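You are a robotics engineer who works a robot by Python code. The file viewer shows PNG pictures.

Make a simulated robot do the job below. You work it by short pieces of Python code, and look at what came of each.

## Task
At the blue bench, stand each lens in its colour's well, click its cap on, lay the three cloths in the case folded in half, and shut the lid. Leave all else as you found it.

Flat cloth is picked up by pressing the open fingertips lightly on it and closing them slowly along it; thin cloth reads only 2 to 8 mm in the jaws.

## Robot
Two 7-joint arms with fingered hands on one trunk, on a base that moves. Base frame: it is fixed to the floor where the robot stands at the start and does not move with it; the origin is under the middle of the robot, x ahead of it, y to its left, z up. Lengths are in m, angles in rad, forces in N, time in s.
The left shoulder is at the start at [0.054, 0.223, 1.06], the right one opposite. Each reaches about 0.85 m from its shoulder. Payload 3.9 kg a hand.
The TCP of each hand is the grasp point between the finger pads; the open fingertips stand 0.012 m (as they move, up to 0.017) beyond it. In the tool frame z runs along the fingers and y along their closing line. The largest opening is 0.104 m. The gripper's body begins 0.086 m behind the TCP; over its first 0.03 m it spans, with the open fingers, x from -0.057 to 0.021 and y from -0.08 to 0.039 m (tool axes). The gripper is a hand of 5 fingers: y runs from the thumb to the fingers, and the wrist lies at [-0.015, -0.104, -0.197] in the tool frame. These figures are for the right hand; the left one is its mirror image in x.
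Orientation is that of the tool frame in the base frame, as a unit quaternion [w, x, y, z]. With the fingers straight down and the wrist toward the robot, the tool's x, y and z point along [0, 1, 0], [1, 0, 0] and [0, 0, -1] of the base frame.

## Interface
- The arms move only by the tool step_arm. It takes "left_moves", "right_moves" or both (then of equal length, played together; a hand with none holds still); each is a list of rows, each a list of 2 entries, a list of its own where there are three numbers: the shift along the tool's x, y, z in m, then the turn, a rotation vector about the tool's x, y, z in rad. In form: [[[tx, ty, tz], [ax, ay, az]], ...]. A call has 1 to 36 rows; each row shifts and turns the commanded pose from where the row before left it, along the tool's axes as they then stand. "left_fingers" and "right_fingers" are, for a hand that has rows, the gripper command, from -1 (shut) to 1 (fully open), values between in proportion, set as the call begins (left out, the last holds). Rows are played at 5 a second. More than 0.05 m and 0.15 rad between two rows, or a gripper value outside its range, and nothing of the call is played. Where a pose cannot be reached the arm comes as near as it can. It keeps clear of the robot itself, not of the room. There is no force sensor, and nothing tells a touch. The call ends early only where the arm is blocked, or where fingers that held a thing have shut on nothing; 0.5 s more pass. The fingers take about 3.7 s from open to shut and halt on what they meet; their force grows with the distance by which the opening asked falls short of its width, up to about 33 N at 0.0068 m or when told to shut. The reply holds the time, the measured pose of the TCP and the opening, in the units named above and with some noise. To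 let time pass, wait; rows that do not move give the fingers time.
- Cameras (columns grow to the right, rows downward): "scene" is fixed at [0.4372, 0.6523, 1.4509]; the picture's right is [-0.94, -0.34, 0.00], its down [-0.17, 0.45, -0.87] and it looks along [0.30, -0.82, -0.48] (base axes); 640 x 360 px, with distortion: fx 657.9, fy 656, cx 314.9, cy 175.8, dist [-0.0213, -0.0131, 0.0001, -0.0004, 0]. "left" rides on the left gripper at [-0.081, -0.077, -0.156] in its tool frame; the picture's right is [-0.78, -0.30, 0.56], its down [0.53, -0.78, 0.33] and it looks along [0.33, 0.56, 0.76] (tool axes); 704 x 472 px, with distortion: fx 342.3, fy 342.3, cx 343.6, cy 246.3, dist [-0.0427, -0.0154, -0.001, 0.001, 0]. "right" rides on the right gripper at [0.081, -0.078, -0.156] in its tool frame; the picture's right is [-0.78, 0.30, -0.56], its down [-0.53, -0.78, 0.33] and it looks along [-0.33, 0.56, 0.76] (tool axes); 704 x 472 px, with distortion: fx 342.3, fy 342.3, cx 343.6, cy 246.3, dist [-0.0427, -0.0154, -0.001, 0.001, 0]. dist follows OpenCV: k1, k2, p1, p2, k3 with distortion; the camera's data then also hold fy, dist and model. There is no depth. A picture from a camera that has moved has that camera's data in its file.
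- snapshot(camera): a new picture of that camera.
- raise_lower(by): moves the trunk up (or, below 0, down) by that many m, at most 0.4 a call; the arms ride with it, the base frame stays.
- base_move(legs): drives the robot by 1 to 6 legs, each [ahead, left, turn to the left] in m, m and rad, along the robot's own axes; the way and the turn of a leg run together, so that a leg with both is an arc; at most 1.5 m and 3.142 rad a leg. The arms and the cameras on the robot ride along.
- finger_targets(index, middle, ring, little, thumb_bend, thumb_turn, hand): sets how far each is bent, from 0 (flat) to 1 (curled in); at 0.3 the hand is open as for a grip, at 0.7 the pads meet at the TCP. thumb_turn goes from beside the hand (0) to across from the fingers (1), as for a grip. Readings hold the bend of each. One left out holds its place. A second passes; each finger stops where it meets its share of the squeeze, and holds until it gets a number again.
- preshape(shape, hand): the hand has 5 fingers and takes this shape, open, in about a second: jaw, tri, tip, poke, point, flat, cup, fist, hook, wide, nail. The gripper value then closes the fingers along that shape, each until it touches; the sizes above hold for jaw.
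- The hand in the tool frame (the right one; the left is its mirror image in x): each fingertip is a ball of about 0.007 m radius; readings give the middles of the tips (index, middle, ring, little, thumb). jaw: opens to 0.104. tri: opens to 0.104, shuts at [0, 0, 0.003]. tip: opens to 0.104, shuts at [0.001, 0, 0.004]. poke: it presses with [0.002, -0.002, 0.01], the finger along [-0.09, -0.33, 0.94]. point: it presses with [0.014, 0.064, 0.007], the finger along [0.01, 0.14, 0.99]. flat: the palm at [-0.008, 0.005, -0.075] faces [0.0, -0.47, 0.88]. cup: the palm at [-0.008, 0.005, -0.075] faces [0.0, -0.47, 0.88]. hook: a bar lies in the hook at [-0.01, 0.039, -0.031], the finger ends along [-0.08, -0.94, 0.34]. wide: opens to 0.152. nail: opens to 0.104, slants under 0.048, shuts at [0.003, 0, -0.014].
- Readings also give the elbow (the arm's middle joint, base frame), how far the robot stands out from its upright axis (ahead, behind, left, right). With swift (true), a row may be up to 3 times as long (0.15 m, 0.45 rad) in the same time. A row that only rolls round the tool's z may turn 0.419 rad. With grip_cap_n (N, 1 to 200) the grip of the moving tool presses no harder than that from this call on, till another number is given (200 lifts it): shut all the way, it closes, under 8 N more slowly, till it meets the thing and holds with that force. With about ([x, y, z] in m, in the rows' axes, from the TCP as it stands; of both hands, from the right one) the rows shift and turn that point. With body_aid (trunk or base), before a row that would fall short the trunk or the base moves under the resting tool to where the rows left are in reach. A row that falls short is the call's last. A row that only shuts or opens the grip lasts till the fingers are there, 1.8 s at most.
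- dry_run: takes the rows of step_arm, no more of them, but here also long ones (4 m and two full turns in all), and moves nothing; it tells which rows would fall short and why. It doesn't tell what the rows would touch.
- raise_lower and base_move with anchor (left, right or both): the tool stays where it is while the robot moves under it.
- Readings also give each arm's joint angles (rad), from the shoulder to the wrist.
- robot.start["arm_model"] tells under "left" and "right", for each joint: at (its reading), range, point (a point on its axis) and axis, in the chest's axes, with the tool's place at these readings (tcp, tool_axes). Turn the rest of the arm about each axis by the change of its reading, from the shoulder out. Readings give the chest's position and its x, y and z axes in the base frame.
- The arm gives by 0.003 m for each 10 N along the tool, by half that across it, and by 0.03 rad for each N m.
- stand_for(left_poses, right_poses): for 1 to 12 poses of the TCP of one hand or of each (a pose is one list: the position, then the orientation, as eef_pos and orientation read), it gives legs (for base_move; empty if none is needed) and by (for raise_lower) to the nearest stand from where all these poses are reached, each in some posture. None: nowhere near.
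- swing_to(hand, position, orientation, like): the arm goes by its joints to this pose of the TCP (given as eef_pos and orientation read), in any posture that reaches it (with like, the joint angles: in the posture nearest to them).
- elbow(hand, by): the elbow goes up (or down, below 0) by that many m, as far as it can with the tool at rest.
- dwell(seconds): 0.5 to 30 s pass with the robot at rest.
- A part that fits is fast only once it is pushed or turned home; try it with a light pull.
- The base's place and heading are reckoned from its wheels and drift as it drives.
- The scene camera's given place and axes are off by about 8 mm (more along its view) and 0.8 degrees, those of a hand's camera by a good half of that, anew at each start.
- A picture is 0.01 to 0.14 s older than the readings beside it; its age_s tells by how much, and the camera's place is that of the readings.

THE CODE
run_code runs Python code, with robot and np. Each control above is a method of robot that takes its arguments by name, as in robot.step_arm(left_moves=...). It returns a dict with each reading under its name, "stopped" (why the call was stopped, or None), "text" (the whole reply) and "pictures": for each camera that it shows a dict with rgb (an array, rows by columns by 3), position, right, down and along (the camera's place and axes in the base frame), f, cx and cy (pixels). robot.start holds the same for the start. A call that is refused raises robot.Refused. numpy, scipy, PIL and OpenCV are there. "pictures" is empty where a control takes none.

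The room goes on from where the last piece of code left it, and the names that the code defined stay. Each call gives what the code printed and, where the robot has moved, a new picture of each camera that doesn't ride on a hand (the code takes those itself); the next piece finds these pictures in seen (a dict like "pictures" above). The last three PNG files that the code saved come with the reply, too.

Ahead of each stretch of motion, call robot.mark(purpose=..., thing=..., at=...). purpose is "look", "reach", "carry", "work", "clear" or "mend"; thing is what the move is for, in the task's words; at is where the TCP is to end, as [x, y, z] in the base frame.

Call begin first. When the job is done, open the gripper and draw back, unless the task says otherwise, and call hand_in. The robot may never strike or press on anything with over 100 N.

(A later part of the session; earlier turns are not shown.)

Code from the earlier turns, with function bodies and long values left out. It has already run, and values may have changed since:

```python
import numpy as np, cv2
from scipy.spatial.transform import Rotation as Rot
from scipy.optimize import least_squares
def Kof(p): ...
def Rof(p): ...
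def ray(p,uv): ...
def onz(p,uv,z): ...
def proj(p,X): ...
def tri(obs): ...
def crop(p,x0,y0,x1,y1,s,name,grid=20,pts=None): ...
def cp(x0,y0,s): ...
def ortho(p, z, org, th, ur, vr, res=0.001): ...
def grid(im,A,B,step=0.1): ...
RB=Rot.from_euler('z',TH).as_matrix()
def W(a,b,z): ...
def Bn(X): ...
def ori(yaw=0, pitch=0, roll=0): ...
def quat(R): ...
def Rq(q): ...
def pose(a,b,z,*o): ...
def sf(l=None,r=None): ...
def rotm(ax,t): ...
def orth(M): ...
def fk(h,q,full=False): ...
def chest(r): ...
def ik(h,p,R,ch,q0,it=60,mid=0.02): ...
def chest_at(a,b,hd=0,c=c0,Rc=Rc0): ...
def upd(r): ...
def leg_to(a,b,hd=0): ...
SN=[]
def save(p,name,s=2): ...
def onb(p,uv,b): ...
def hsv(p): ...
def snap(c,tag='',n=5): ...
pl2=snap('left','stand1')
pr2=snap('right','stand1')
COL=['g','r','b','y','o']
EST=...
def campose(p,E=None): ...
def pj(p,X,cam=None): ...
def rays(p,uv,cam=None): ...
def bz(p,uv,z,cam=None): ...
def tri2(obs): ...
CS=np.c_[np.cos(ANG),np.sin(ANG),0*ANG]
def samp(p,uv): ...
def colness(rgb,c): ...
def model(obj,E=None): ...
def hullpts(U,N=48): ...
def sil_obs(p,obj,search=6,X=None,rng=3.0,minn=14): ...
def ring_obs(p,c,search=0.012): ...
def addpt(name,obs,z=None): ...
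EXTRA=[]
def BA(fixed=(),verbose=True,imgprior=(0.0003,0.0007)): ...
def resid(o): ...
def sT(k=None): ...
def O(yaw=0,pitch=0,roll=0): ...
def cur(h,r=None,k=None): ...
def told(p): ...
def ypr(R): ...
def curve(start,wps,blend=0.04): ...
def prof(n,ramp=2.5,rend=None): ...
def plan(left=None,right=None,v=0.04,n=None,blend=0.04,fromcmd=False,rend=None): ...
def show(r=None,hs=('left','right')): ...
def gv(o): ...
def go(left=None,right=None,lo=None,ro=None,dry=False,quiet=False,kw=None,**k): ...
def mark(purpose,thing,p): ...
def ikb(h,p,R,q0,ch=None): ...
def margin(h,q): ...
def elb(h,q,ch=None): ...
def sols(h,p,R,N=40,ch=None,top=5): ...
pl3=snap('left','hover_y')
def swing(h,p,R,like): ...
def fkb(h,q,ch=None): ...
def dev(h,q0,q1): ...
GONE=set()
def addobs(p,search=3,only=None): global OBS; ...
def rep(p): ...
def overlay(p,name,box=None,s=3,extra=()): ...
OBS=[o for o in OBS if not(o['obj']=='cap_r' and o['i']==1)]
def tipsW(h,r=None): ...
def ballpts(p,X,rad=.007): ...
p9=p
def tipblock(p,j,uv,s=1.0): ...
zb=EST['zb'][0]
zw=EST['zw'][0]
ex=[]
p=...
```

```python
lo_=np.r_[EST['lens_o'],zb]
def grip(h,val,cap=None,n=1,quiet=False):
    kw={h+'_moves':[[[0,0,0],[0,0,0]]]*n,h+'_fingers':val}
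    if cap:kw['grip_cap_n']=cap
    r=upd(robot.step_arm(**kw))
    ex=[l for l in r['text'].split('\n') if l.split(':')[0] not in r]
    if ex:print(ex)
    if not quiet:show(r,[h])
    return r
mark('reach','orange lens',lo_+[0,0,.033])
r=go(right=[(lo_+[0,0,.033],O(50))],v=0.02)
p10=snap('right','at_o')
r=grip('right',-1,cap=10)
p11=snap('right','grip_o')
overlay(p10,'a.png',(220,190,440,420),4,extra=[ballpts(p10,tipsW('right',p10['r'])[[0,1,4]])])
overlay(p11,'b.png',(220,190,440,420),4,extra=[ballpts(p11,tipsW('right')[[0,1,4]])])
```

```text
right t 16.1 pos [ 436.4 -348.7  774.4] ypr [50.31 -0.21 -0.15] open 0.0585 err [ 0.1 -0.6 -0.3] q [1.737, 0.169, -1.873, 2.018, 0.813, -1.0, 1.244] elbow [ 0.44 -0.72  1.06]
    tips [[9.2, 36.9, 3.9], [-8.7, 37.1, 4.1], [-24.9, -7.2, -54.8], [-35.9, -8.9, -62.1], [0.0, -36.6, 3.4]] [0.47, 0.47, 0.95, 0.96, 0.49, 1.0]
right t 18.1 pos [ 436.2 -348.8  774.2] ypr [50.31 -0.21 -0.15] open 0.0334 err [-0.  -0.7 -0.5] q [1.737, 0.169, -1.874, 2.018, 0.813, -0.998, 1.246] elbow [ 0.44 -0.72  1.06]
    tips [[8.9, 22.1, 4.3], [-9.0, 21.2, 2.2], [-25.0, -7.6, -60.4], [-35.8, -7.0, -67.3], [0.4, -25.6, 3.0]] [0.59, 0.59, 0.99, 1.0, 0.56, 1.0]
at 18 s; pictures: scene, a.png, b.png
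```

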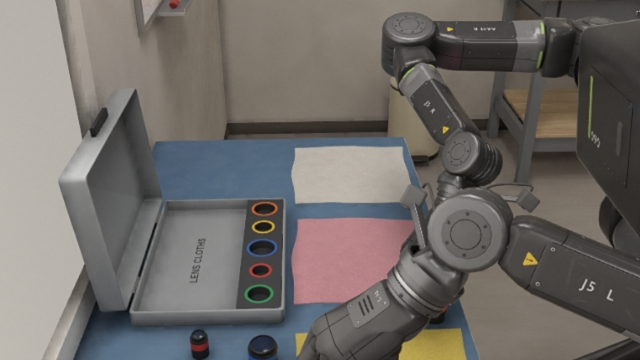

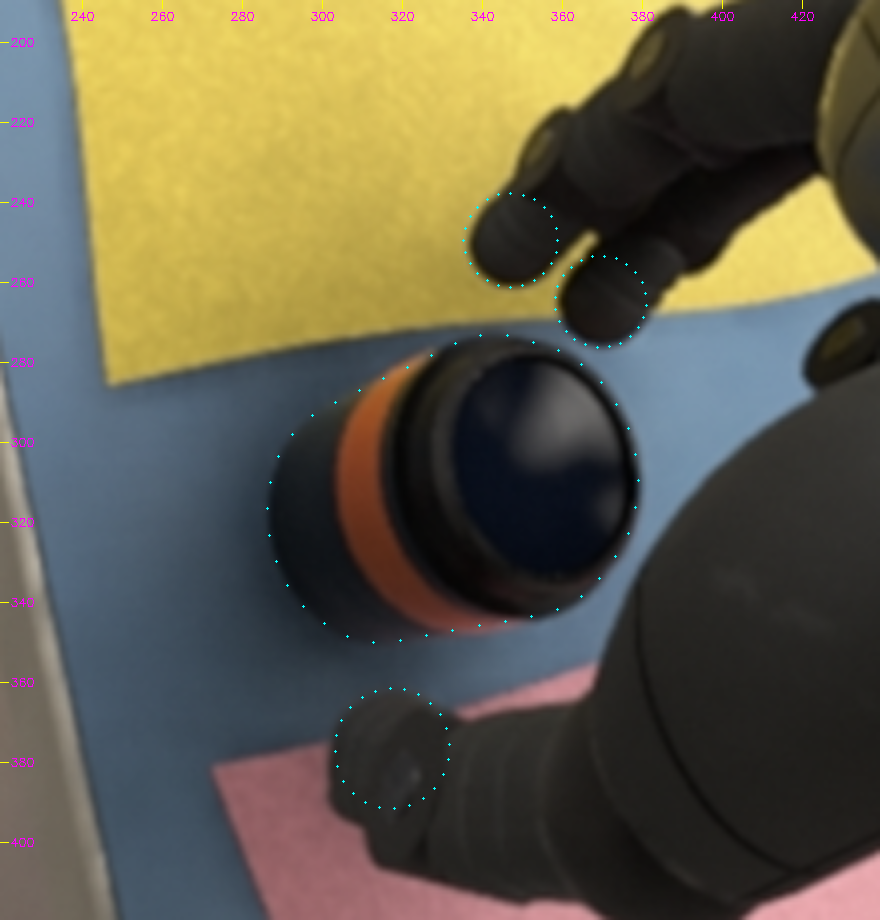

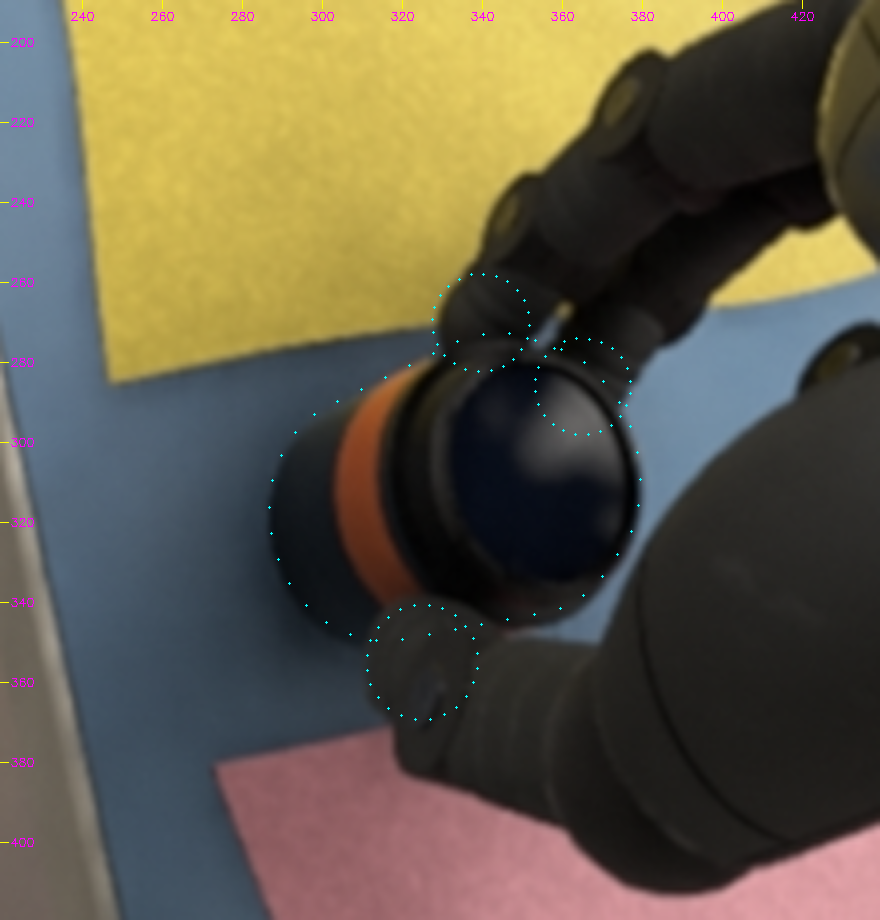

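```python
addobs(p10,2,only=['lens_o']);GONE.add('lens_o')
HELD={}
def take(h,obj):
    p_,R=cur(h);X=np.r_[EST[obj],EST['zb'][0]];HELD[h]=dict(obj=obj,x=np.r_[R.T@(X-p_),0,0],ax0=R.T@np.array([0,0,1.]));HELD[h]['z0']=HELD[h]['x'][2];print('in hand',np.round(HELD[h]['x']*1000,1))
take('right','lens_o')
def tcp_for(h,X,R): return np.array(X)-R@HELD[h]['x'][:3]
wo=np.r_[EST['well_o'][:2],zw];Rt=O(25)
p0,_=cur('right');tgt=tcp_for('right',wo+[0,0,.012],Rt)
mark('carry','orange lens',tcp_for('right',wo-[0,0,.016],Rt))
r=go(right=[(p0+[0,0,.075],None),(tgt+[0,0,.045],Rt),(tgt,Rt)])
p12=snap('right','over_well_o');save(p12,'right.png')
crop(p12,220,190,440,420,5,'a.png')
```

```text
in hand [ 0.5  0.7 32.5  0.   0. ]
right t 21.6 pos [ 711.  -628.2  814.5] ypr [24.96  0.06  0.15] open 0.0334 err [ 0.3 -0.1 -0.9] q [1.792, 0.648, -1.833, 1.405, 1.405, -0.749, 0.429] elbow [ 0.39 -0.87  1.07]
    tips [[8.9, 22.1, 4.3], [-9.0, 21.2, 2.2], [-24.7, -4.8, -65.8], [-36.8, -6.1, -69.9], [0.4, -25.6, 3.0]] [0.59, 0.59, 1.0, 1.0, 0.56, 1.0]
at 22 s; pictures: scene, right.png, a.png
```

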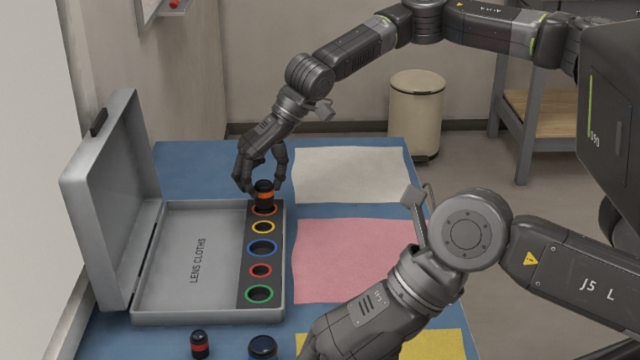

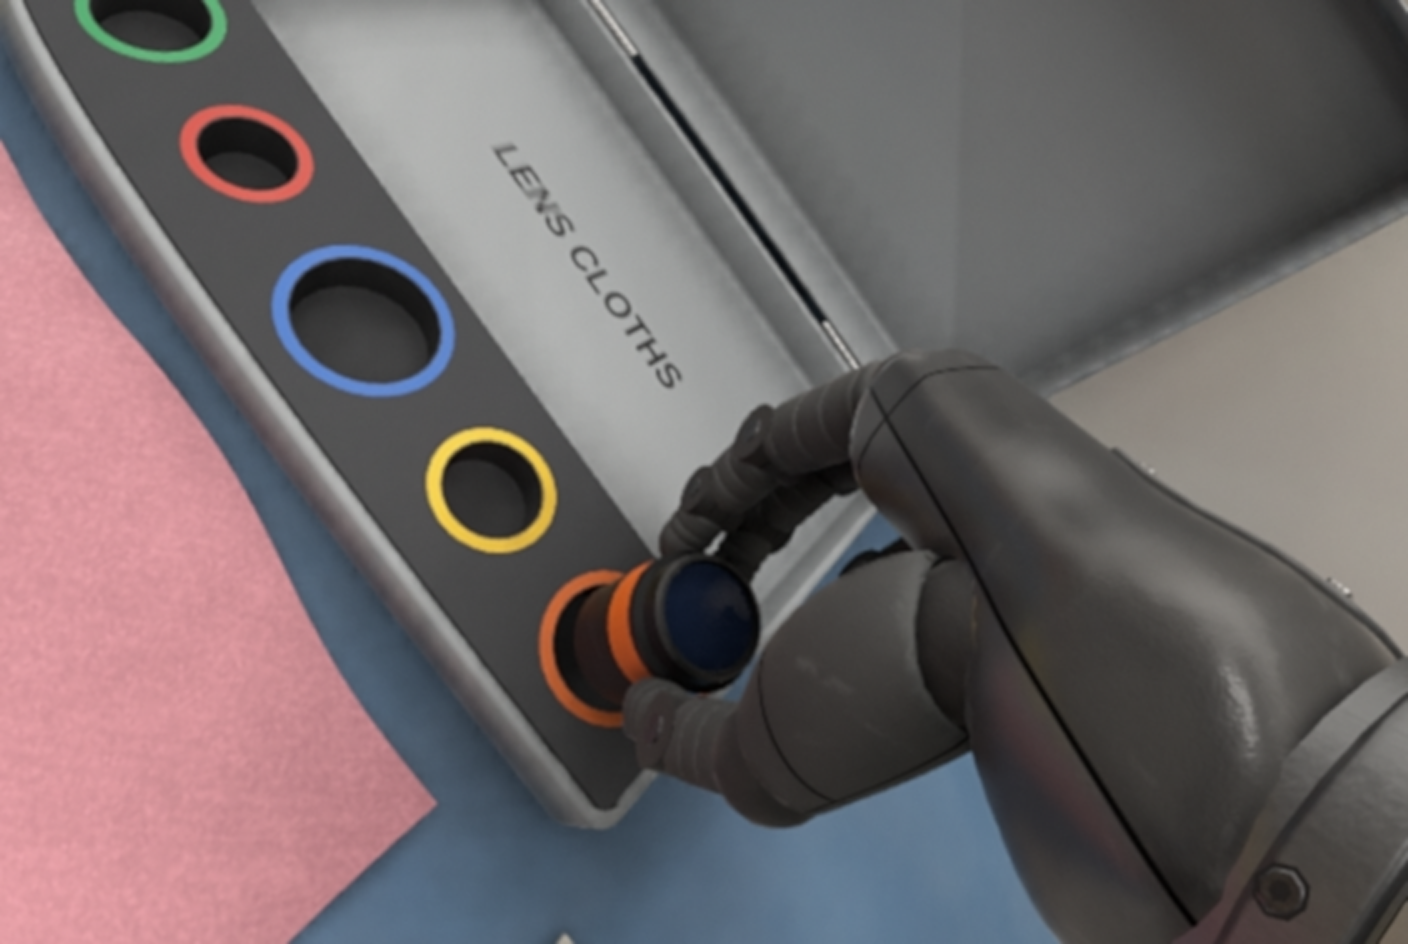

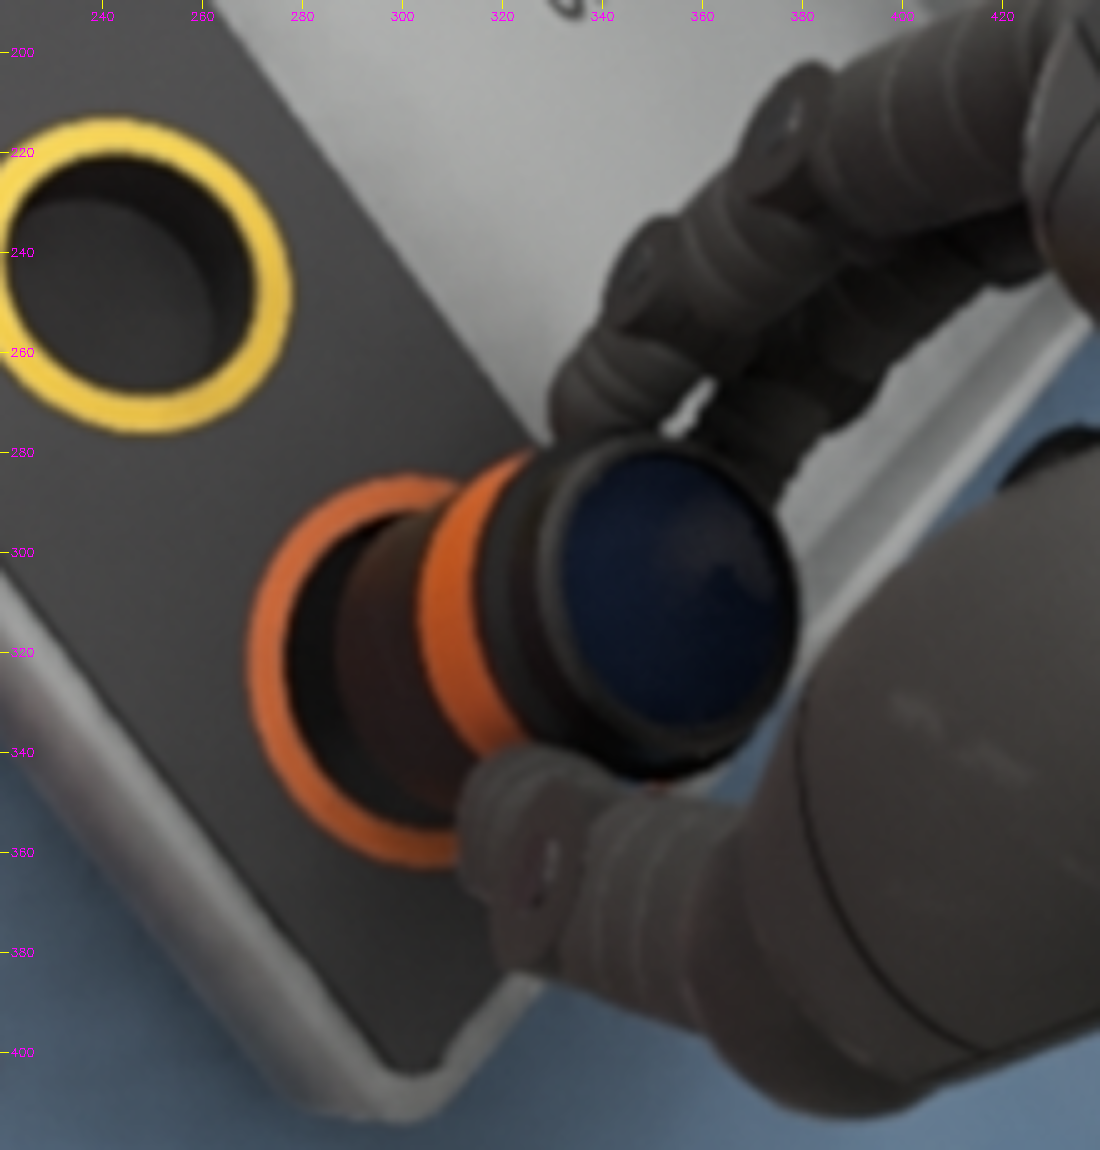

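```python
def frame_from_axis(ax):
    ax=ax/np.linalg.norm(ax);u=np.cross([0,1,0],ax);u/=np.linalg.norm(u);return np.c_[u,np.cross(ax,u),ax]
def circ_edges(p,C,F,circles,rng=3.0,excl=()):
    # circles: (r,z,arc,mode) arc: front/back/all ; returns list of (circle idx, uv, n)
    cam=campose(p);out=[]
    for ci,(r_,z,arc,mode) in enumerate(circles):
        N3=CS@F.T;X=C+F[:,2]*z+N3*r_;v=cam[0]-X;v/=np.linalg.norm(v,axis=1)[:,None];vh=v-np.outer(v@F[:,2],F[:,2]);fr=(N3*vh).sum(1)/np.linalg.norm(vh,axis=1)
        sel={'front':fr>0.15,'back':fr<-0.05,'all':fr>-9}[arc]
        q=pj(p,X,cam);tn=np.roll(q,-1,0)-np.roll(q,1,0);n=np.c_[tn[:,1],-tn[:,0]];n/=np.linalg.norm(n,axis=1)[:,None];n*=np.sign(((q-q.mean(0))*n).sum(1))[:,None]
        ts=np.arange(-rng-1,rng+1.01,.25);pr_=samp(p,q[:,None]+n[:,None]*ts[None,:,None]);tg=ts[2:-2];d=pr_[:,4:]-pr_[:,:-4]
        if mode[0]=='+':g=colness(d,mode[1]);th_=5
        elif mode[0]=='-':g=-colness(d,mode[1]);th_=5
        elif mode=='up':g=d.mean(-1);th_=7
        elif mode=='down':g=-d.mean(-1);th_=4
        else:g=np.linalg.norm(d,axis=-1);th_=7
        for j in np.where(sel)[0]:
            if not np.isfinite(g[j]).all() or any(np.linalg.norm(q[j]-e[:2])<e[2] for e in excl):continue
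            m=np.argmax(g[j])
            if m<2 or m>len(tg)-3 or g[j,m]<th_:continue
            lo=hi=m
            while lo>0 and g[j,lo-1]>.5*g[j,m]:lo-=1
            while hi<len(tg)-1 and g[j,hi+1]>.5*g[j,m]:hi+=1
            w=g[j,lo:hi+1]-.5*g[j,m];out.append((ci,q[j]+n[j]*(w*tg[lo:hi+1]).sum()/w.sum(),n[j]))
    return out
def circ_res(p,C,F,circles,ed,cam=None):
    cam=cam or campose(p);res=np.zeros(len(ed));ci=np.array([e[0] for e in ed]);uv=np.array([e[1] for e in ed]);n=np.array([e[2] for e in ed])
    for k,(r_,z,_,_) in enumerate(circles):
        s=ci==k
        if s.any():U=pj(p,C+F[:,2]*z+(CS@F.T)*r_,cam);res[s]=(U@n[s].T).max(0)-(uv[s]*n[s]).sum(1)
    return res
BAND={}
def learn_band(p,c):
    C=np.r_[EST['lens_'+c],EST['zb'][0]];r_,h=EST['lsh_'+c];t,_=campose(p);d=(t-C)*[1,1,0];d/=np.linalg.norm(d)
    zs=np.arange(0.005,h,.00025);v=np.mean([colness(samp(p,pj(p,C+rotm((0,0,1),a)@d*r_+np.outer(zs,[0,0,1]))),c) for a in np.linspace(-.6,.6,9)],0)
    m=np.argmax(v);th_=(v[m]+np.percentile(v,15))/2;lo=hi=m
    while lo>0 and v[lo]>th_:lo-=1
    while hi<len(v)-1 and v[hi]>th_:hi+=1
    BAND[c]=(zs[lo]+.000125,zs[hi]-.000125);print('band',c,np.round(np.array(BAND[c])*1000,1),'h',round(h*1000,1))
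def lens_circles(c):
    r_,h=EST['lsh_'+c];dn,hn=EST['neck']
    return [(r_,0,'front','any'),(r_,BAND[c][0],'front','-'+c),(r_,BAND[c][1],'front','+'+c),(r_-dn,h,'back','up')]
def circ_pts(C,F,circles): return np.concatenate([C+F[:,2]*z+(CS[::2]@F.T)*r_ for r_,z,_,_ in circles])
def fit_held(p,h,circles,sz=0.0005,stilt=0.04,name=None,box=None,extra=(),rng0=4.0):
    H=HELD[h];pos,R=cur(h,p['r'],p['stand'])
    def CF(x):
        ax=H['ax0']+np.array([x[3],x[4],0]);return pos+R@x[:3],frame_from_axis(R@ax)
    tp=pj(p,tipsW(h,p['r']));excl=[np.r_[tp[4],16]];x=H['x'].copy();x00=x.copy()
    for rng in(rng0,2.5,1.5):
        ed=circ_edges(p,*CF(x),circles,rng,excl)
        def f(x):
            r_=circ_res(p,*CF(x),circles,ed)/0.5;r_=np.sign(r_)*np.sqrt(np.log1p(r_**2))*.6
            return np.r_[r_,(x[2]-H['z0'])/sz,x[3:]/stilt,(x[:2]-x00[:2])/.004]
        s=least_squares(f,x,x_scale=[1e-3]*3+[.03]*2);x=s.x
    sd=np.sqrt(np.diag(np.linalg.inv(s.jac.T@s.jac)));r_=circ_res(p,*CF(x),circles,ed);ci=np.array([e[0] for e in ed])
    print('held',np.round(x*1000,1),'+-',np.round(sd*1000,1),[(int((ci==k).sum()),round(float(np.median(r_[ci==k])),2)) for k in set(ci)])
    H['x']=x;C,F=CF(x);print(' bottom at',np.round(C*1000,1),'axis',np.round(F[:,2],3))
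    if name:
        u,v=pj(p,C)[0].astype(int);box=box or (max(u-70,0),max(v-70,0),min(u+80,704),min(v+70,472))
        crop(p,*box,6,name,pts=pj(p,np.concatenate([circ_pts(C,F,circles)]+list(extra))))
    return C,F
addobs(p12,2,only=['well_'+c for c in COL]);BA(verbose=False);rep(p12)
for k in['cam_right','zb','zw','well_o','img%d'%p12['i']]:print(k,np.round(EST[k]*1000,1))
learn_band(p10,'o')
C,F=fit_held(p12,'right',lens_circles('o'),name='a.png',extra=[model('well_o')])
print('off',np.round((np.r_[EST['well_o'][:2],EST['zw'][0]]-C)*1000,2))
```

```text
12 well_g 21 -0.17 0.08 | 12 well_r 36 -0.15 0.06 | 12 well_b 36 -0.11 0.05 | 12 well_y 36 -0.13 0.06 | 12 well_o 18 -0.12 0.11 | 
cam_right [  1.1   0.1   5.3  -0.9 -10.6  -1. ]
zb [741.6]
zw [770.9]
well_o [ 710.9 -627.4   22.3]
img12 [-0.  -0.2  0.1  0.3 -0.2 -0.2]
band o [21.9 33.9] h 43.3
held [  0.4   0.1  32.2   3.1 -16.4] +- [ 0.2  0.4  0.4  6.3 11.2] [(15, 0.0), (21, 0.02), (20, -0.08), (28, -0.14)]
 bottom at [ 710.9 -627.7  782.3] axis [-0.018 -0.011  1.   ]
off [ -0.07   0.29 -11.43]
at 22 s; pictures: a.png
```

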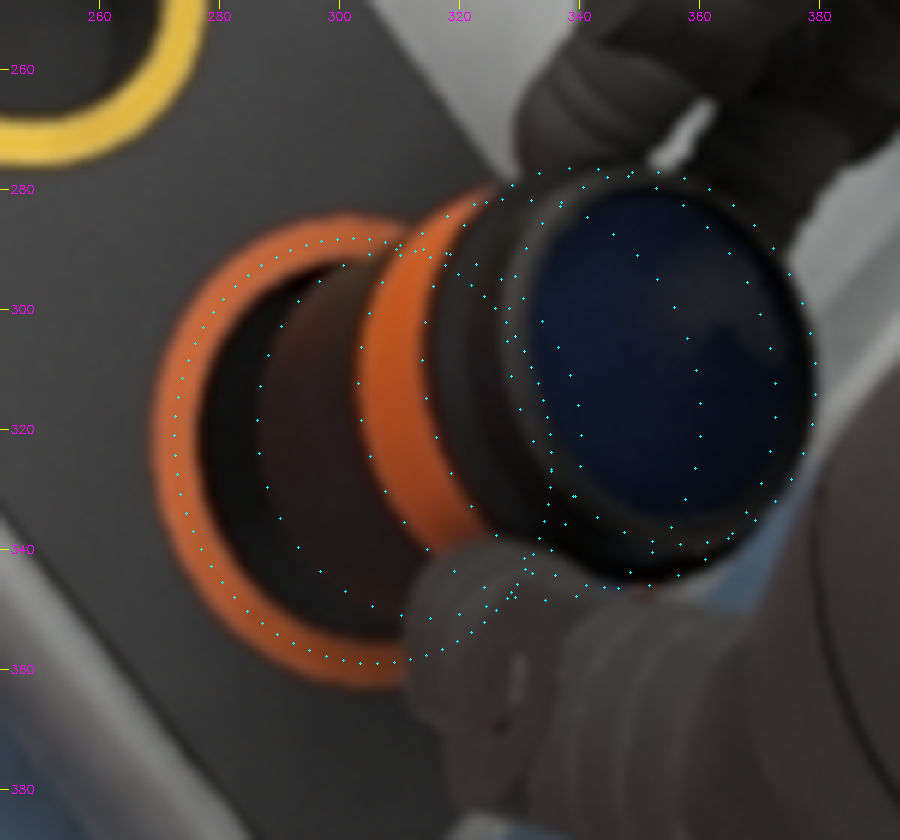

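```python
def shift(h,d,R=None,**k):
    p_,R_=cur(h);return go(**{h:[(p_+np.array(d),R_ if R is None else R)]},**k)
r=shift('right',[-.0001,.0003,-.027],v=0.008)
p13=snap('right','in_well_o')
C,F=fit_held(p13,'right',lens_circles('o')[1:],name='a.png',extra=[model('well_o')])
```

```text
right t 23.1 pos [ 710.9 -628.   788. ] ypr [24.96  0.06  0.15] open 0.0334 err [-0.  -0.1  0.5] q [1.744, 0.639, -1.84, 1.389, 1.365, -0.709, 0.445] elbow [ 0.39 -0.87  1.06]
    tips [[8.9, 22.1, 4.3], [-9.0, 21.2, 2.2], [-24.7, -4.8, -65.8], [-36.8, -6.1, -69.9], [0.1, -23.8, 1.7]] [0.59, 0.59, 1.0, 1.0, 0.56, 1.0]
held [  0.2   0.3  32.5  -1.9 -17.9] +- [ 0.5  0.7  0.4 14.1 19.3] [(21, 0.0), (20, 0.03), (22, 0.04)]
 bottom at [ 711.1 -627.7  755.5] axis [-0.018 -0.016  1.   ]
at 23 s; pictures: scene, a.png
```

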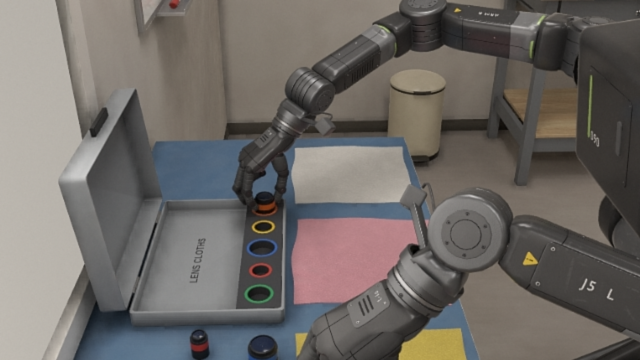

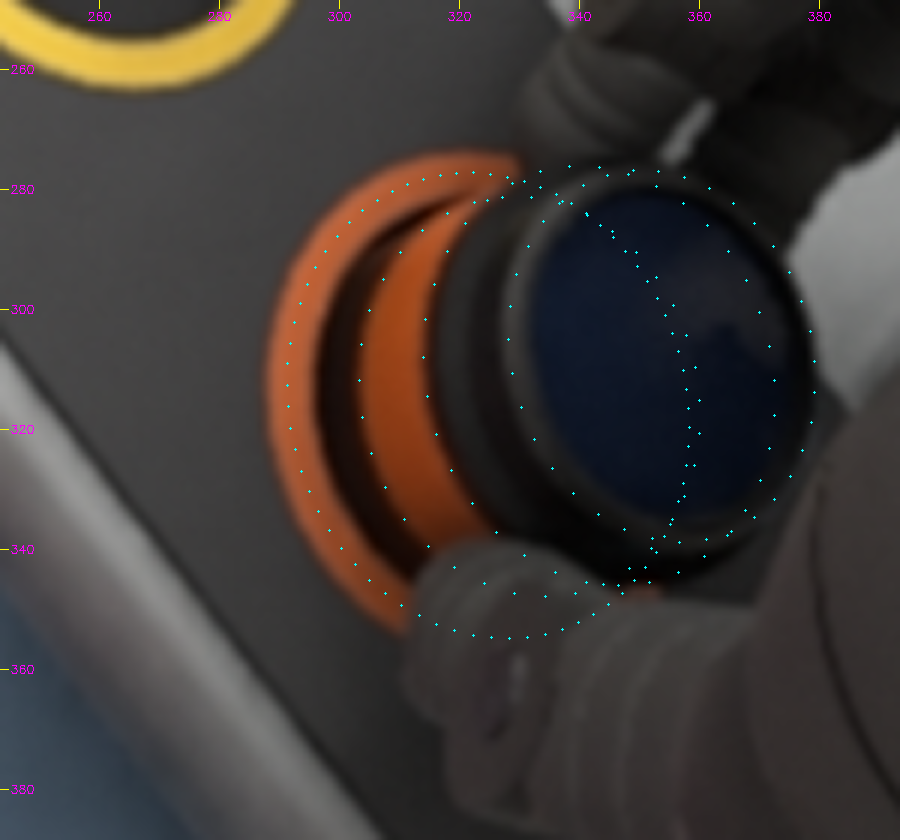

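```python
zb=EST['zb'][0];zw=EST['zw'][0]
pr_,_=cur('right');park=np.array([.53,-.85,.90])
mark('clear','orange lens',park)
r=grip('right',gv(0.058),quiet=True)
p14=snap('right','released_o')
ly_=np.r_[EST['lens_y'],zb]
_=go(right=[(pr_+[0,0,.09],None),(park,O(55))],left=[(ly_+[0,0,.075],O(10))],dry=True)
for c in 'ybrg':
    w=np.r_[EST['well_'+c][:2],zw+.015];l=np.r_[EST['lens_'+c],zb+.03]
    _=go(left=[(l+[0,0,.05],O(0)),(l,O(0)),(l+[0,0,.07],O(0)),(w+[0,0,.05],O(-30)),(w,O(-30))],dry=True,v=.05)
r=go(right=[(pr_+[0,0,.09],None),(park,O(55))],left=[(ly_+[0,0,.075],O(10))],lo=0.050)
p15=snap('left','over_y');p16=snap('right','park')
save(p15,'left.png');save(p16,'right.png');crop(p14,230,230,430,400,5,'a.png')
```

```text
12 rows: every row is in reach
left fingertips at the last pose, as now bent (base frame): [[0.599, 0.182, 0.813], [0.59, 0.196, 0.813], [0.546, 0.188, 0.873], [0.539, 0.198, 0.878], [0.535, 0.152, 0.814]]
right fingertips at the last pose, as now bent (base frame): [[0.805, -0.559, 0.896], [0.821, -0.563, 0.896], [0.828, -0.609, 0.955], [0.838, -0.613, 0.962], [0.796, -0.633, 0.896]]
18 rows: every row is in reach
left fingertips at the last pose, as now bent (base frame): [[0.901, -0.279, 0.782], [0.903, -0.262, 0.782], [0.864, -0.24, 0.842], [0.865, -0.228, 0.847], [0.833, -0.261, 0.783]]
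16 rows: every row is in reach
left fingertips at the last pose, as now bent (base frame): [[0.876, -0.219, 0.782], [0.879, -0.202, 0.782], [0.84, -0.18, 0.842], [0.84, -0.168, 0.847], [0.808, -0.201, 0.783]]
16 rows: every row is in reach
left fingertips at the last pose, as now bent (base frame): [[0.852, -0.16, 0.782], [0.854, -0.143, 0.782], [0.815, -0.121, 0.842], [0.816, -0.109, 0.847], [0.784, -0.142, 0.783]]
14 rows: every row is in reach
left fingertips at the last pose, as now bent (base frame): [[0.829, -0.104, 0.782], [0.832, -0.087, 0.782], [0.793, -0.065, 0.842], [0.794, -0.053, 0.847], [0.761, -0.086, 0.783]]
left t 28.5 pos [587.8 -48.3 817.8] ypr [ 9.93 -0.    0.  ] open 0.049 err [-1.2  0.4  1.2] q [1.45, 1.363, -1.396, 1.861, 1.028, -1.016, 0.829] elbow [0.21 0.08 1.04]
    tips [[-8.7, 31.7, 4.0], [9.2, 32.4, 3.9], [25.4, -6.8, -54.6], [35.6, -8.1, -61.7], [-0.1, -32.9, 3.1]] [0.51, 0.51, 0.95, 0.96, 0.5, 1.0]
right t 28.5 pos [ 530.  -850.5  899.3] ypr [55.06  0.31  0.27] open 0.057 err [-0.  -0.5 -0.7] q [1.885, 1.405, -1.641, 1.679, 2.046, -1.166, -0.768] elbow [ 0.19 -1.    1.07]
    tips [[8.8, 36.5, 4.3], [-8.1, 36.4, 4.0], [-25.8, -7.5, -55.3], [-36.2, -8.2, -61.7], [-0.3, -36.5, 2.4]] [0.48, 0.48, 0.95, 0.96, 0.49, 1.0]
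at 28 s; pictures: scene, left.png, right.png, a.png
```

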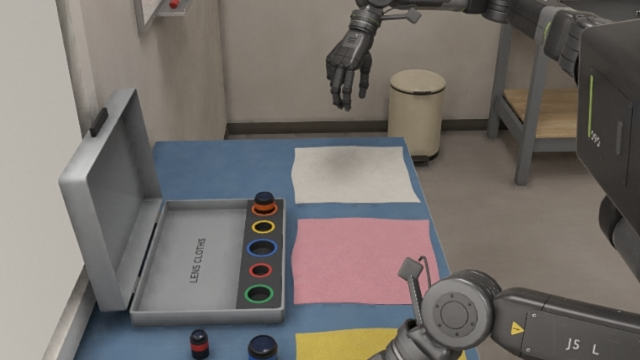

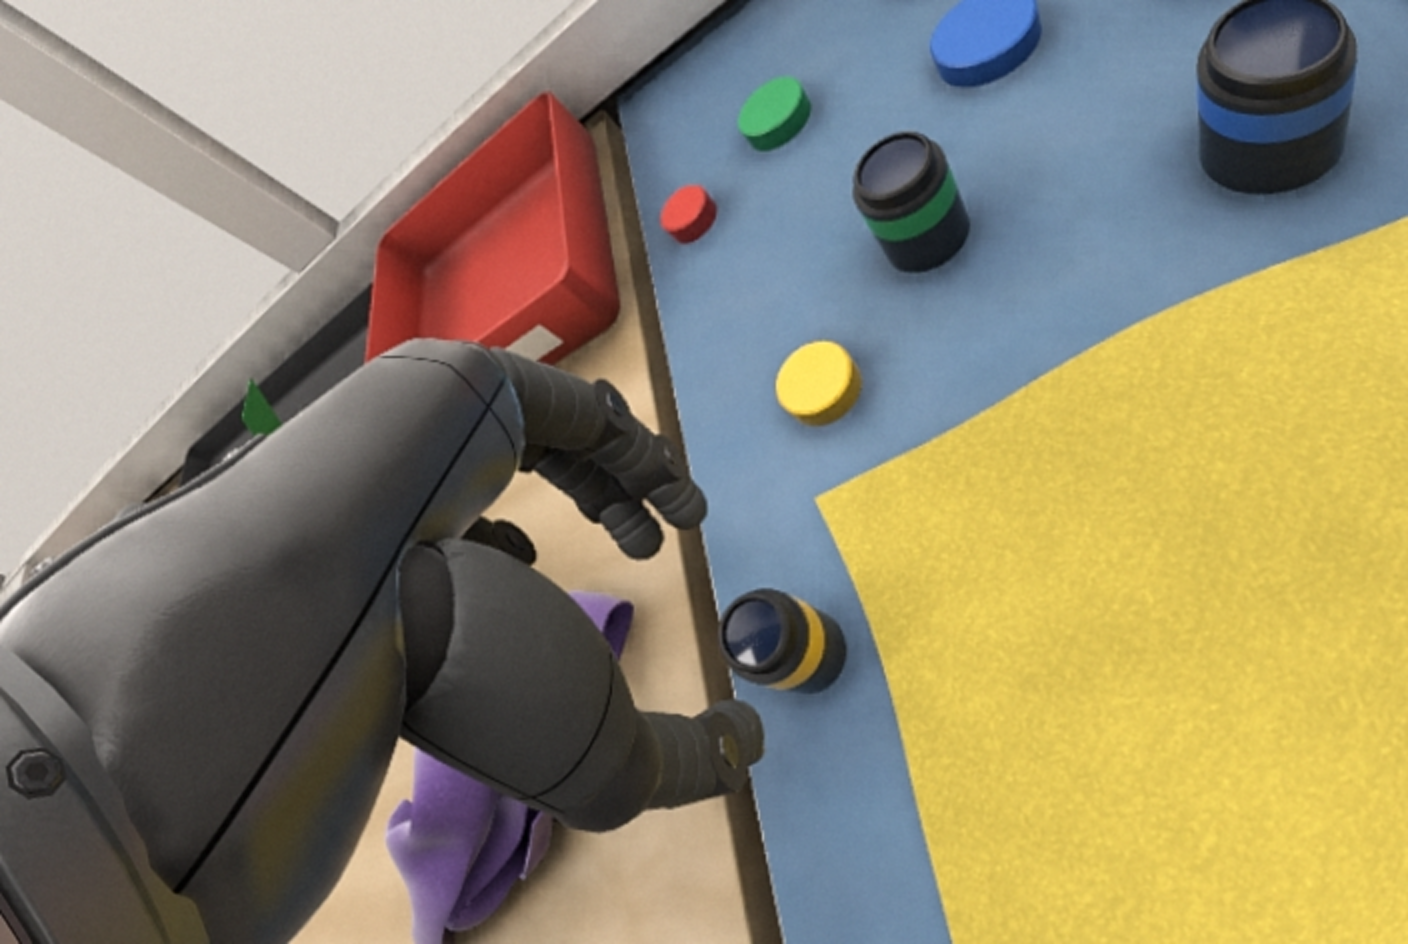

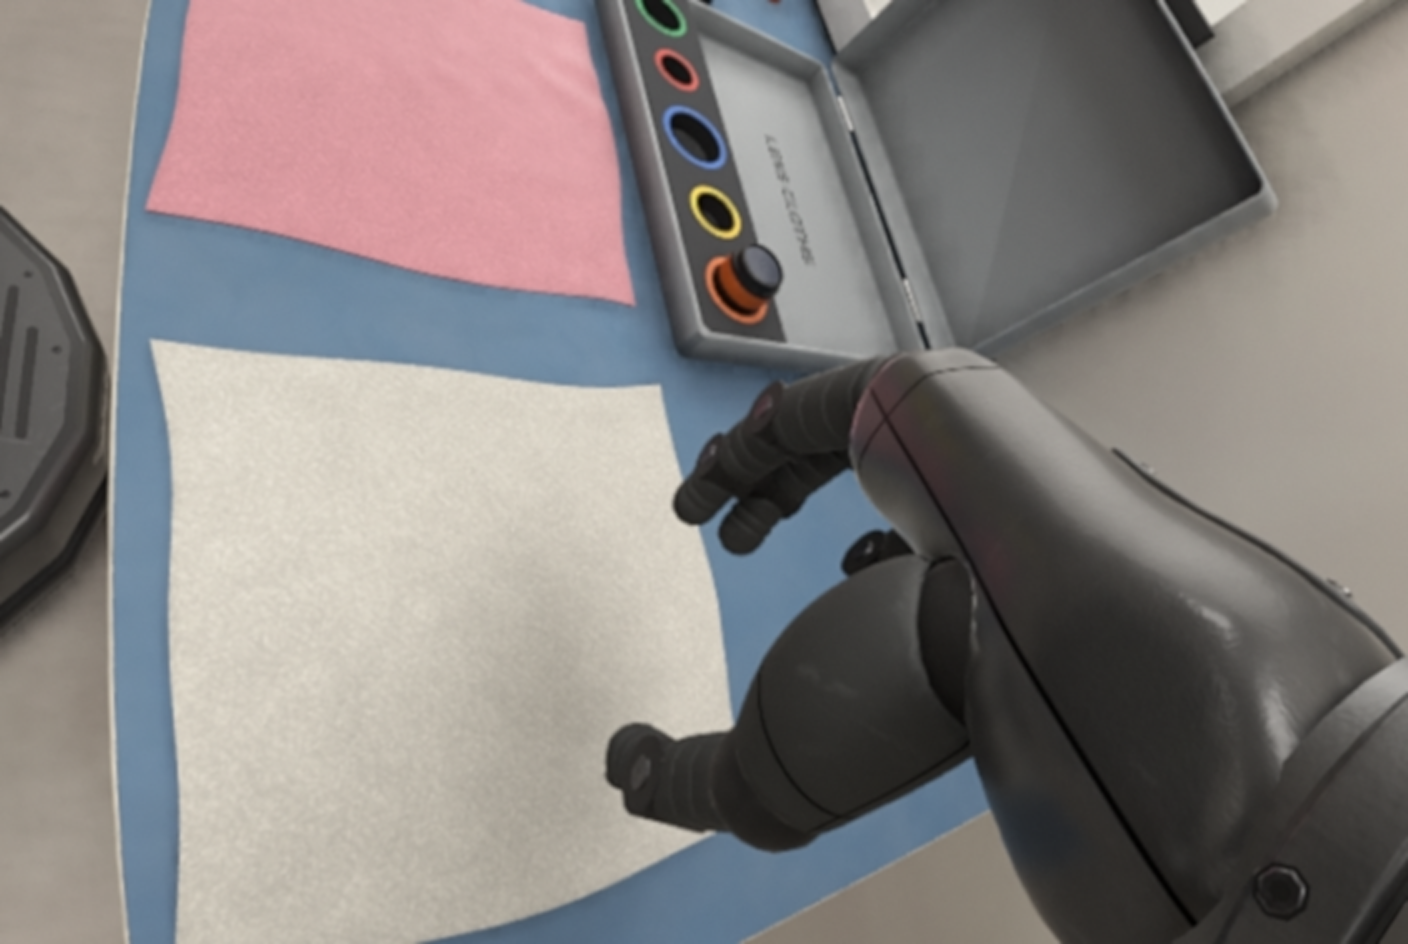

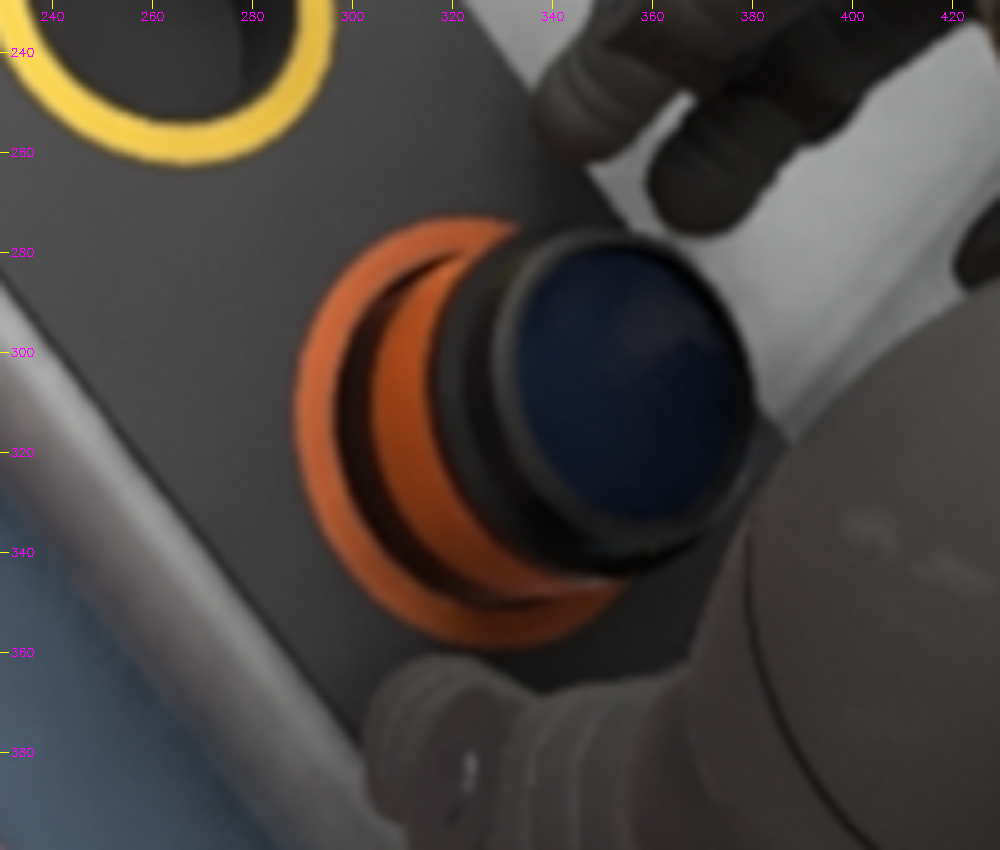

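```python
addobs(p15,3);addobs(p16,2,only=['well_'+c for c in 'grby']);BA(verbose=False);rep(p15);rep(p16)
for k in['cam_left','cam_right','zb','zw','lens_y','lsh_y','well_y','neck']:print(k,np.round(EST[k]*1000,1))
zb=EST['zb'][0];zw=EST['zw'][0]
NAME=dict(g='green',r='red',b='blue',y='yellow',o='orange')
def pick_lens(c,yaw):
    l=np.r_[EST['lens_'+c],EST['zb'][0]];h=EST['lsh_'+c][1];tg=l+[0,0,h-.0105]
    mark('reach',NAME[c]+' lens',tg)
    go(left=[(tg,O(yaw))],v=0.02)
    pa=snap('left','at_'+c);addobs(pa,2,only=['lens_'+c]);rep(pa);learn_band(pa,c)
    r=grip('left',-1,cap=10);pb=snap('left','grip_'+c);GONE.add('lens_'+c);take('left','lens_'+c)
    fit_held(pb,'left',lens_circles(c),name='a.png')
    return r['left_opening']
def carry_lens(c,yaw):
    w=np.r_[EST['well_'+c][:2],EST['zw'][0]];Rt=O(yaw);p0,_=cur('left');tgt=tcp_for('left',w+[0,0,.012],Rt)
    mark('carry',NAME[c]+' lens',tcp_for('left',w-[0,0,.016],Rt))
    go(left=[(np.r_[p0[:2],tgt[2]+.045],None),(tgt+[0,0,.045],Rt),(tgt,Rt)],blend=.03)
    p=snap('left','over_well_'+c);addobs(p,2,only=['well_'+k for k in COL]);BA(verbose=False);rep(p)
    for k in['cam_left','zb','zw','well_'+c,'img%d'%p['i']]:print(k,np.round(EST[k]*1000,1))
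    C,F=fit_held(p,'left',lens_circles(c),name='b.png',extra=[model('well_'+c)])
    d=np.r_[EST['well_'+c][:2],EST['zw'][0]]-C
    # correct for this picture's own pose error, so that lens and ring are compared in the same picture
    print('off',np.round(d*1000,2));return d
op=pick_lens('y',10)
if 0.02<op<0.035: d=carry_lens('y',-30)
```

```text
15 lens_g 48 -0.11 0.29 | 15 cap_g 47 -0.06 0.17 | 15 cap_r 48 -0.01 0.21 | 15 lens_b 38 -0.18 0.5 | 15 cap_b 18 -0.13 0.6 | 15 lens_y 33 0.05 0.64 | 15 cap_y 45 0.11 0.6 | 
16 well_r 29 0.22 0.15 | 16 well_b 33 0.14 0.09 | 16 well_y 36 0.15 0.07 | 
cam_left [-0.6  2.8  4.3 -4.5 -2.6  0.8]
cam_right [  0.9   0.2   5.   -1.1 -10.2  -0.7]
zb [741.9]
zw [771.2]
lens_y [588.8 -48.8]
lsh_y [14.7 40.7]
well_y [ 709.7 -565.5   18.3]
neck [2.9 5.8]
left t 29.7 pos [589.2 -48.7 771.7] ypr [ 9.93 -0.    0.  ] open 0.049 err [ 0.4  0.1 -0.4] q [1.358, 1.335, -1.429, 1.824, 0.937, -0.916, 0.892] elbow [0.21 0.07 1.03]
    tips [[-8.7, 31.7, 4.0], [9.2, 32.4, 3.9], [25.4, -6.8, -54.6], [35.6, -8.1, -61.7], [-0.1, -32.9, 3.1]] [0.51, 0.51, 0.95, 0.96, 0.5, 1.0]
17 lens_y 29 0.04 0.49 | 
band y [19.1 30.6] h 40.7
left t 31.7 pos [588.9 -48.7 771.5] ypr [ 9.93 -0.    0.  ] open 0.0236 err [ 0.1  0.1 -0.6] q [1.358, 1.337, -1.429, 1.824, 0.935, -0.916, 0.892] elbow [0.21 0.07 1.03]
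    tips [[-9.1, 16.7, 3.3], [9.3, 17.2, 4.9], [24.9, -7.8, -60.9], [36.3, -8.2, -66.4], [-0.3, -21.4, 3.3]] [0.63, 0.62, 0.99, 1.0, 0.59, 1.0]
in hand [-0.1 -0.1 29.6  0.   0. ]
held [-0.2 -1.1 29.9 -2.2 -7.6] +- [0.2 0.2 0.4 6.  7. ] [(27, 0.05), (21, -0.04), (21, 0.1), (27, 0.35)]
 bottom at [587.8 -49.1 741.6] axis [-0.007 -0.003  1.   ]
left t 36.8 pos [ 712.8 -565.7  812.1] ypr [-29.69   0.16   0.01] open 0.0228 err [ 2.   0.3 -1. ] q [1.573, 0.017, -1.459, 1.007, 1.052, -1.009, 0.567] elbow [ 0.45 -0.26  1.01]
    tips [[-9.1, 16.7, 3.3], [7.9, 16.6, 4.1], [25.1, -4.8, -66.1], [36.7, -6.3, -71.3], [-1.4, -21.2, 2.7]] [0.63, 0.63, 1.0, 1.0, 0.59, 1.0]
19 well_b 24 -0.04 0.09 | 19 well_y 20 -0.05 0.15 | 
cam_left [-0.2  3.1  3.9 -4.2 -3.5 -0.5]
zb [742.3]
zw [771.6]
well_y [ 709.8 -565.7   18.3]
img19 [ 0.4  0.3 -0.  -0.3  0.5 -0.2]
held [ -0.9  -1.2  29.3  14.4 -14.5] +- [0.3 0.3 0.4 8.6 8.1] [(17, -0.07), (20, 0.04), (20, -0.1), (30, -0.1)]
 bottom at [ 711.4 -565.9  782.8] axis [-0.008  0.021  1.   ]
off [ -1.55   0.26 -11.17]
at 37 s; pictures: scene, a.png, b.png
```

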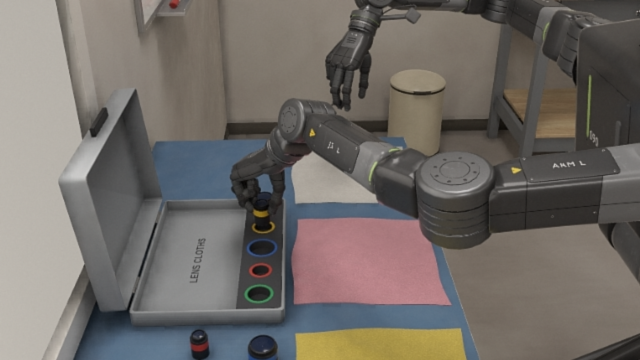

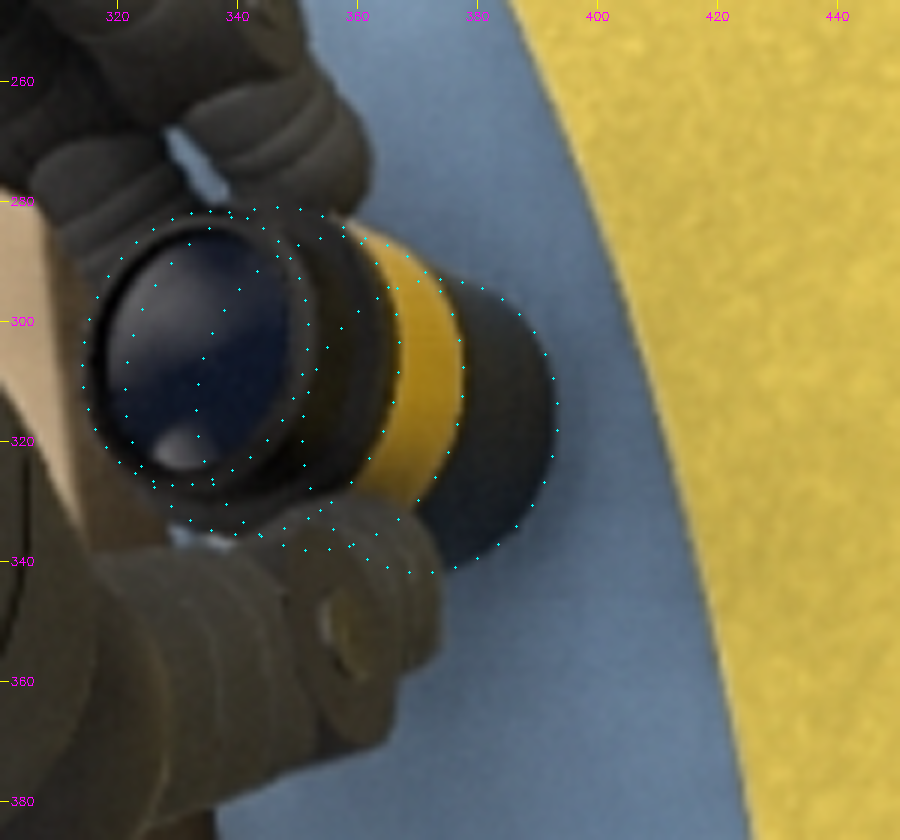

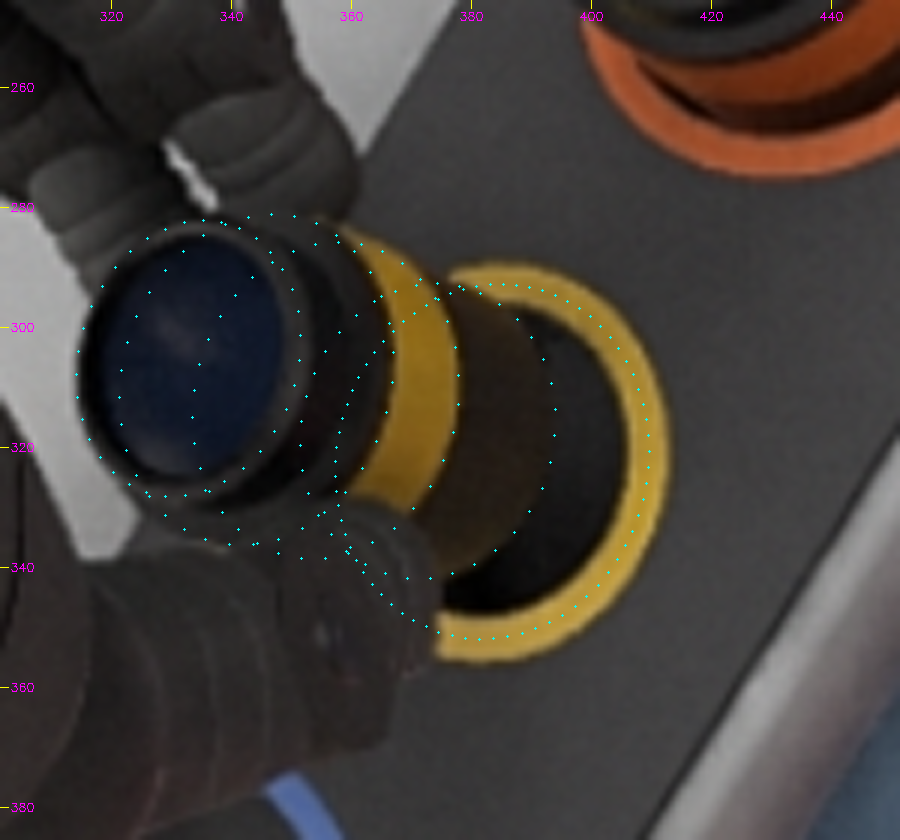

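```python
def well_off(c,p,name='b.png',circ=None):
    addobs(p,2,only=['well_'+k for k in COL]);
    # per-picture pose only
    EST.setdefault('img%d'%p['i'],np.zeros(6));k='img%d'%p['i'];ob=[o for o in OBS if o['i']==p['i']]
    def f(x):
        EST[k]=x;r_=np.concatenate([resid(o) for o in ob]+[np.zeros(1)])/.35;return np.r_[np.sign(r_)*np.sqrt(np.log1p(r_**2))*.6,x/np.array([.0004]*3+[.001]*3)]
    EST[k]=least_squares(f,EST[k],x_scale=1e-3).x;print('img',np.round(EST[k]*1000,1))
    C,F=fit_held(p,'left',circ or lens_circles(c),name=name,extra=[model('well_'+c)])
    d=np.r_[EST['well_'+c][:2],EST['zw'][0]]-C;print('off',np.round(d*1000,2));return d
r=shift('left',[d[0],d[1],d[2]+.003],v=0.006)
d=well_off('y',snap('left','rim_y'))
```

```text
left t 37.6 pos [ 711.  -565.5  804.3] ypr [-29.69   0.16   0.01] open 0.0232 err [-0.2 -0.1  0.4] q [1.559, 0.021, -1.463, 1.016, 1.038, -1.002, 0.576] elbow [ 0.44 -0.26  1.01]
    tips [[-9.1, 16.7, 3.3], [7.9, 16.6, 4.1], [25.1, -4.8, -66.1], [36.7, -6.3, -71.3], [-1.4, -21.2, 2.7]] [0.63, 0.63, 1.0, 1.0, 0.59, 1.0]
img [ 0.3  0.2  0.  -0.2  0.4 -0.3]
held [-0.7 -1.2 29.5  9.8 -7.7] +- [0.2 0.3 0.4 7.2 8. ] [(20, -0.04), (20, 0.01), (20, -0.05), (30, -0.05)]
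 bottom at [ 709.7 -565.6  774.8] axis [-0.004  0.014  1.   ]
off [ 0.08 -0.09 -3.25]
at 38 s; pictures: scene, b.png
```

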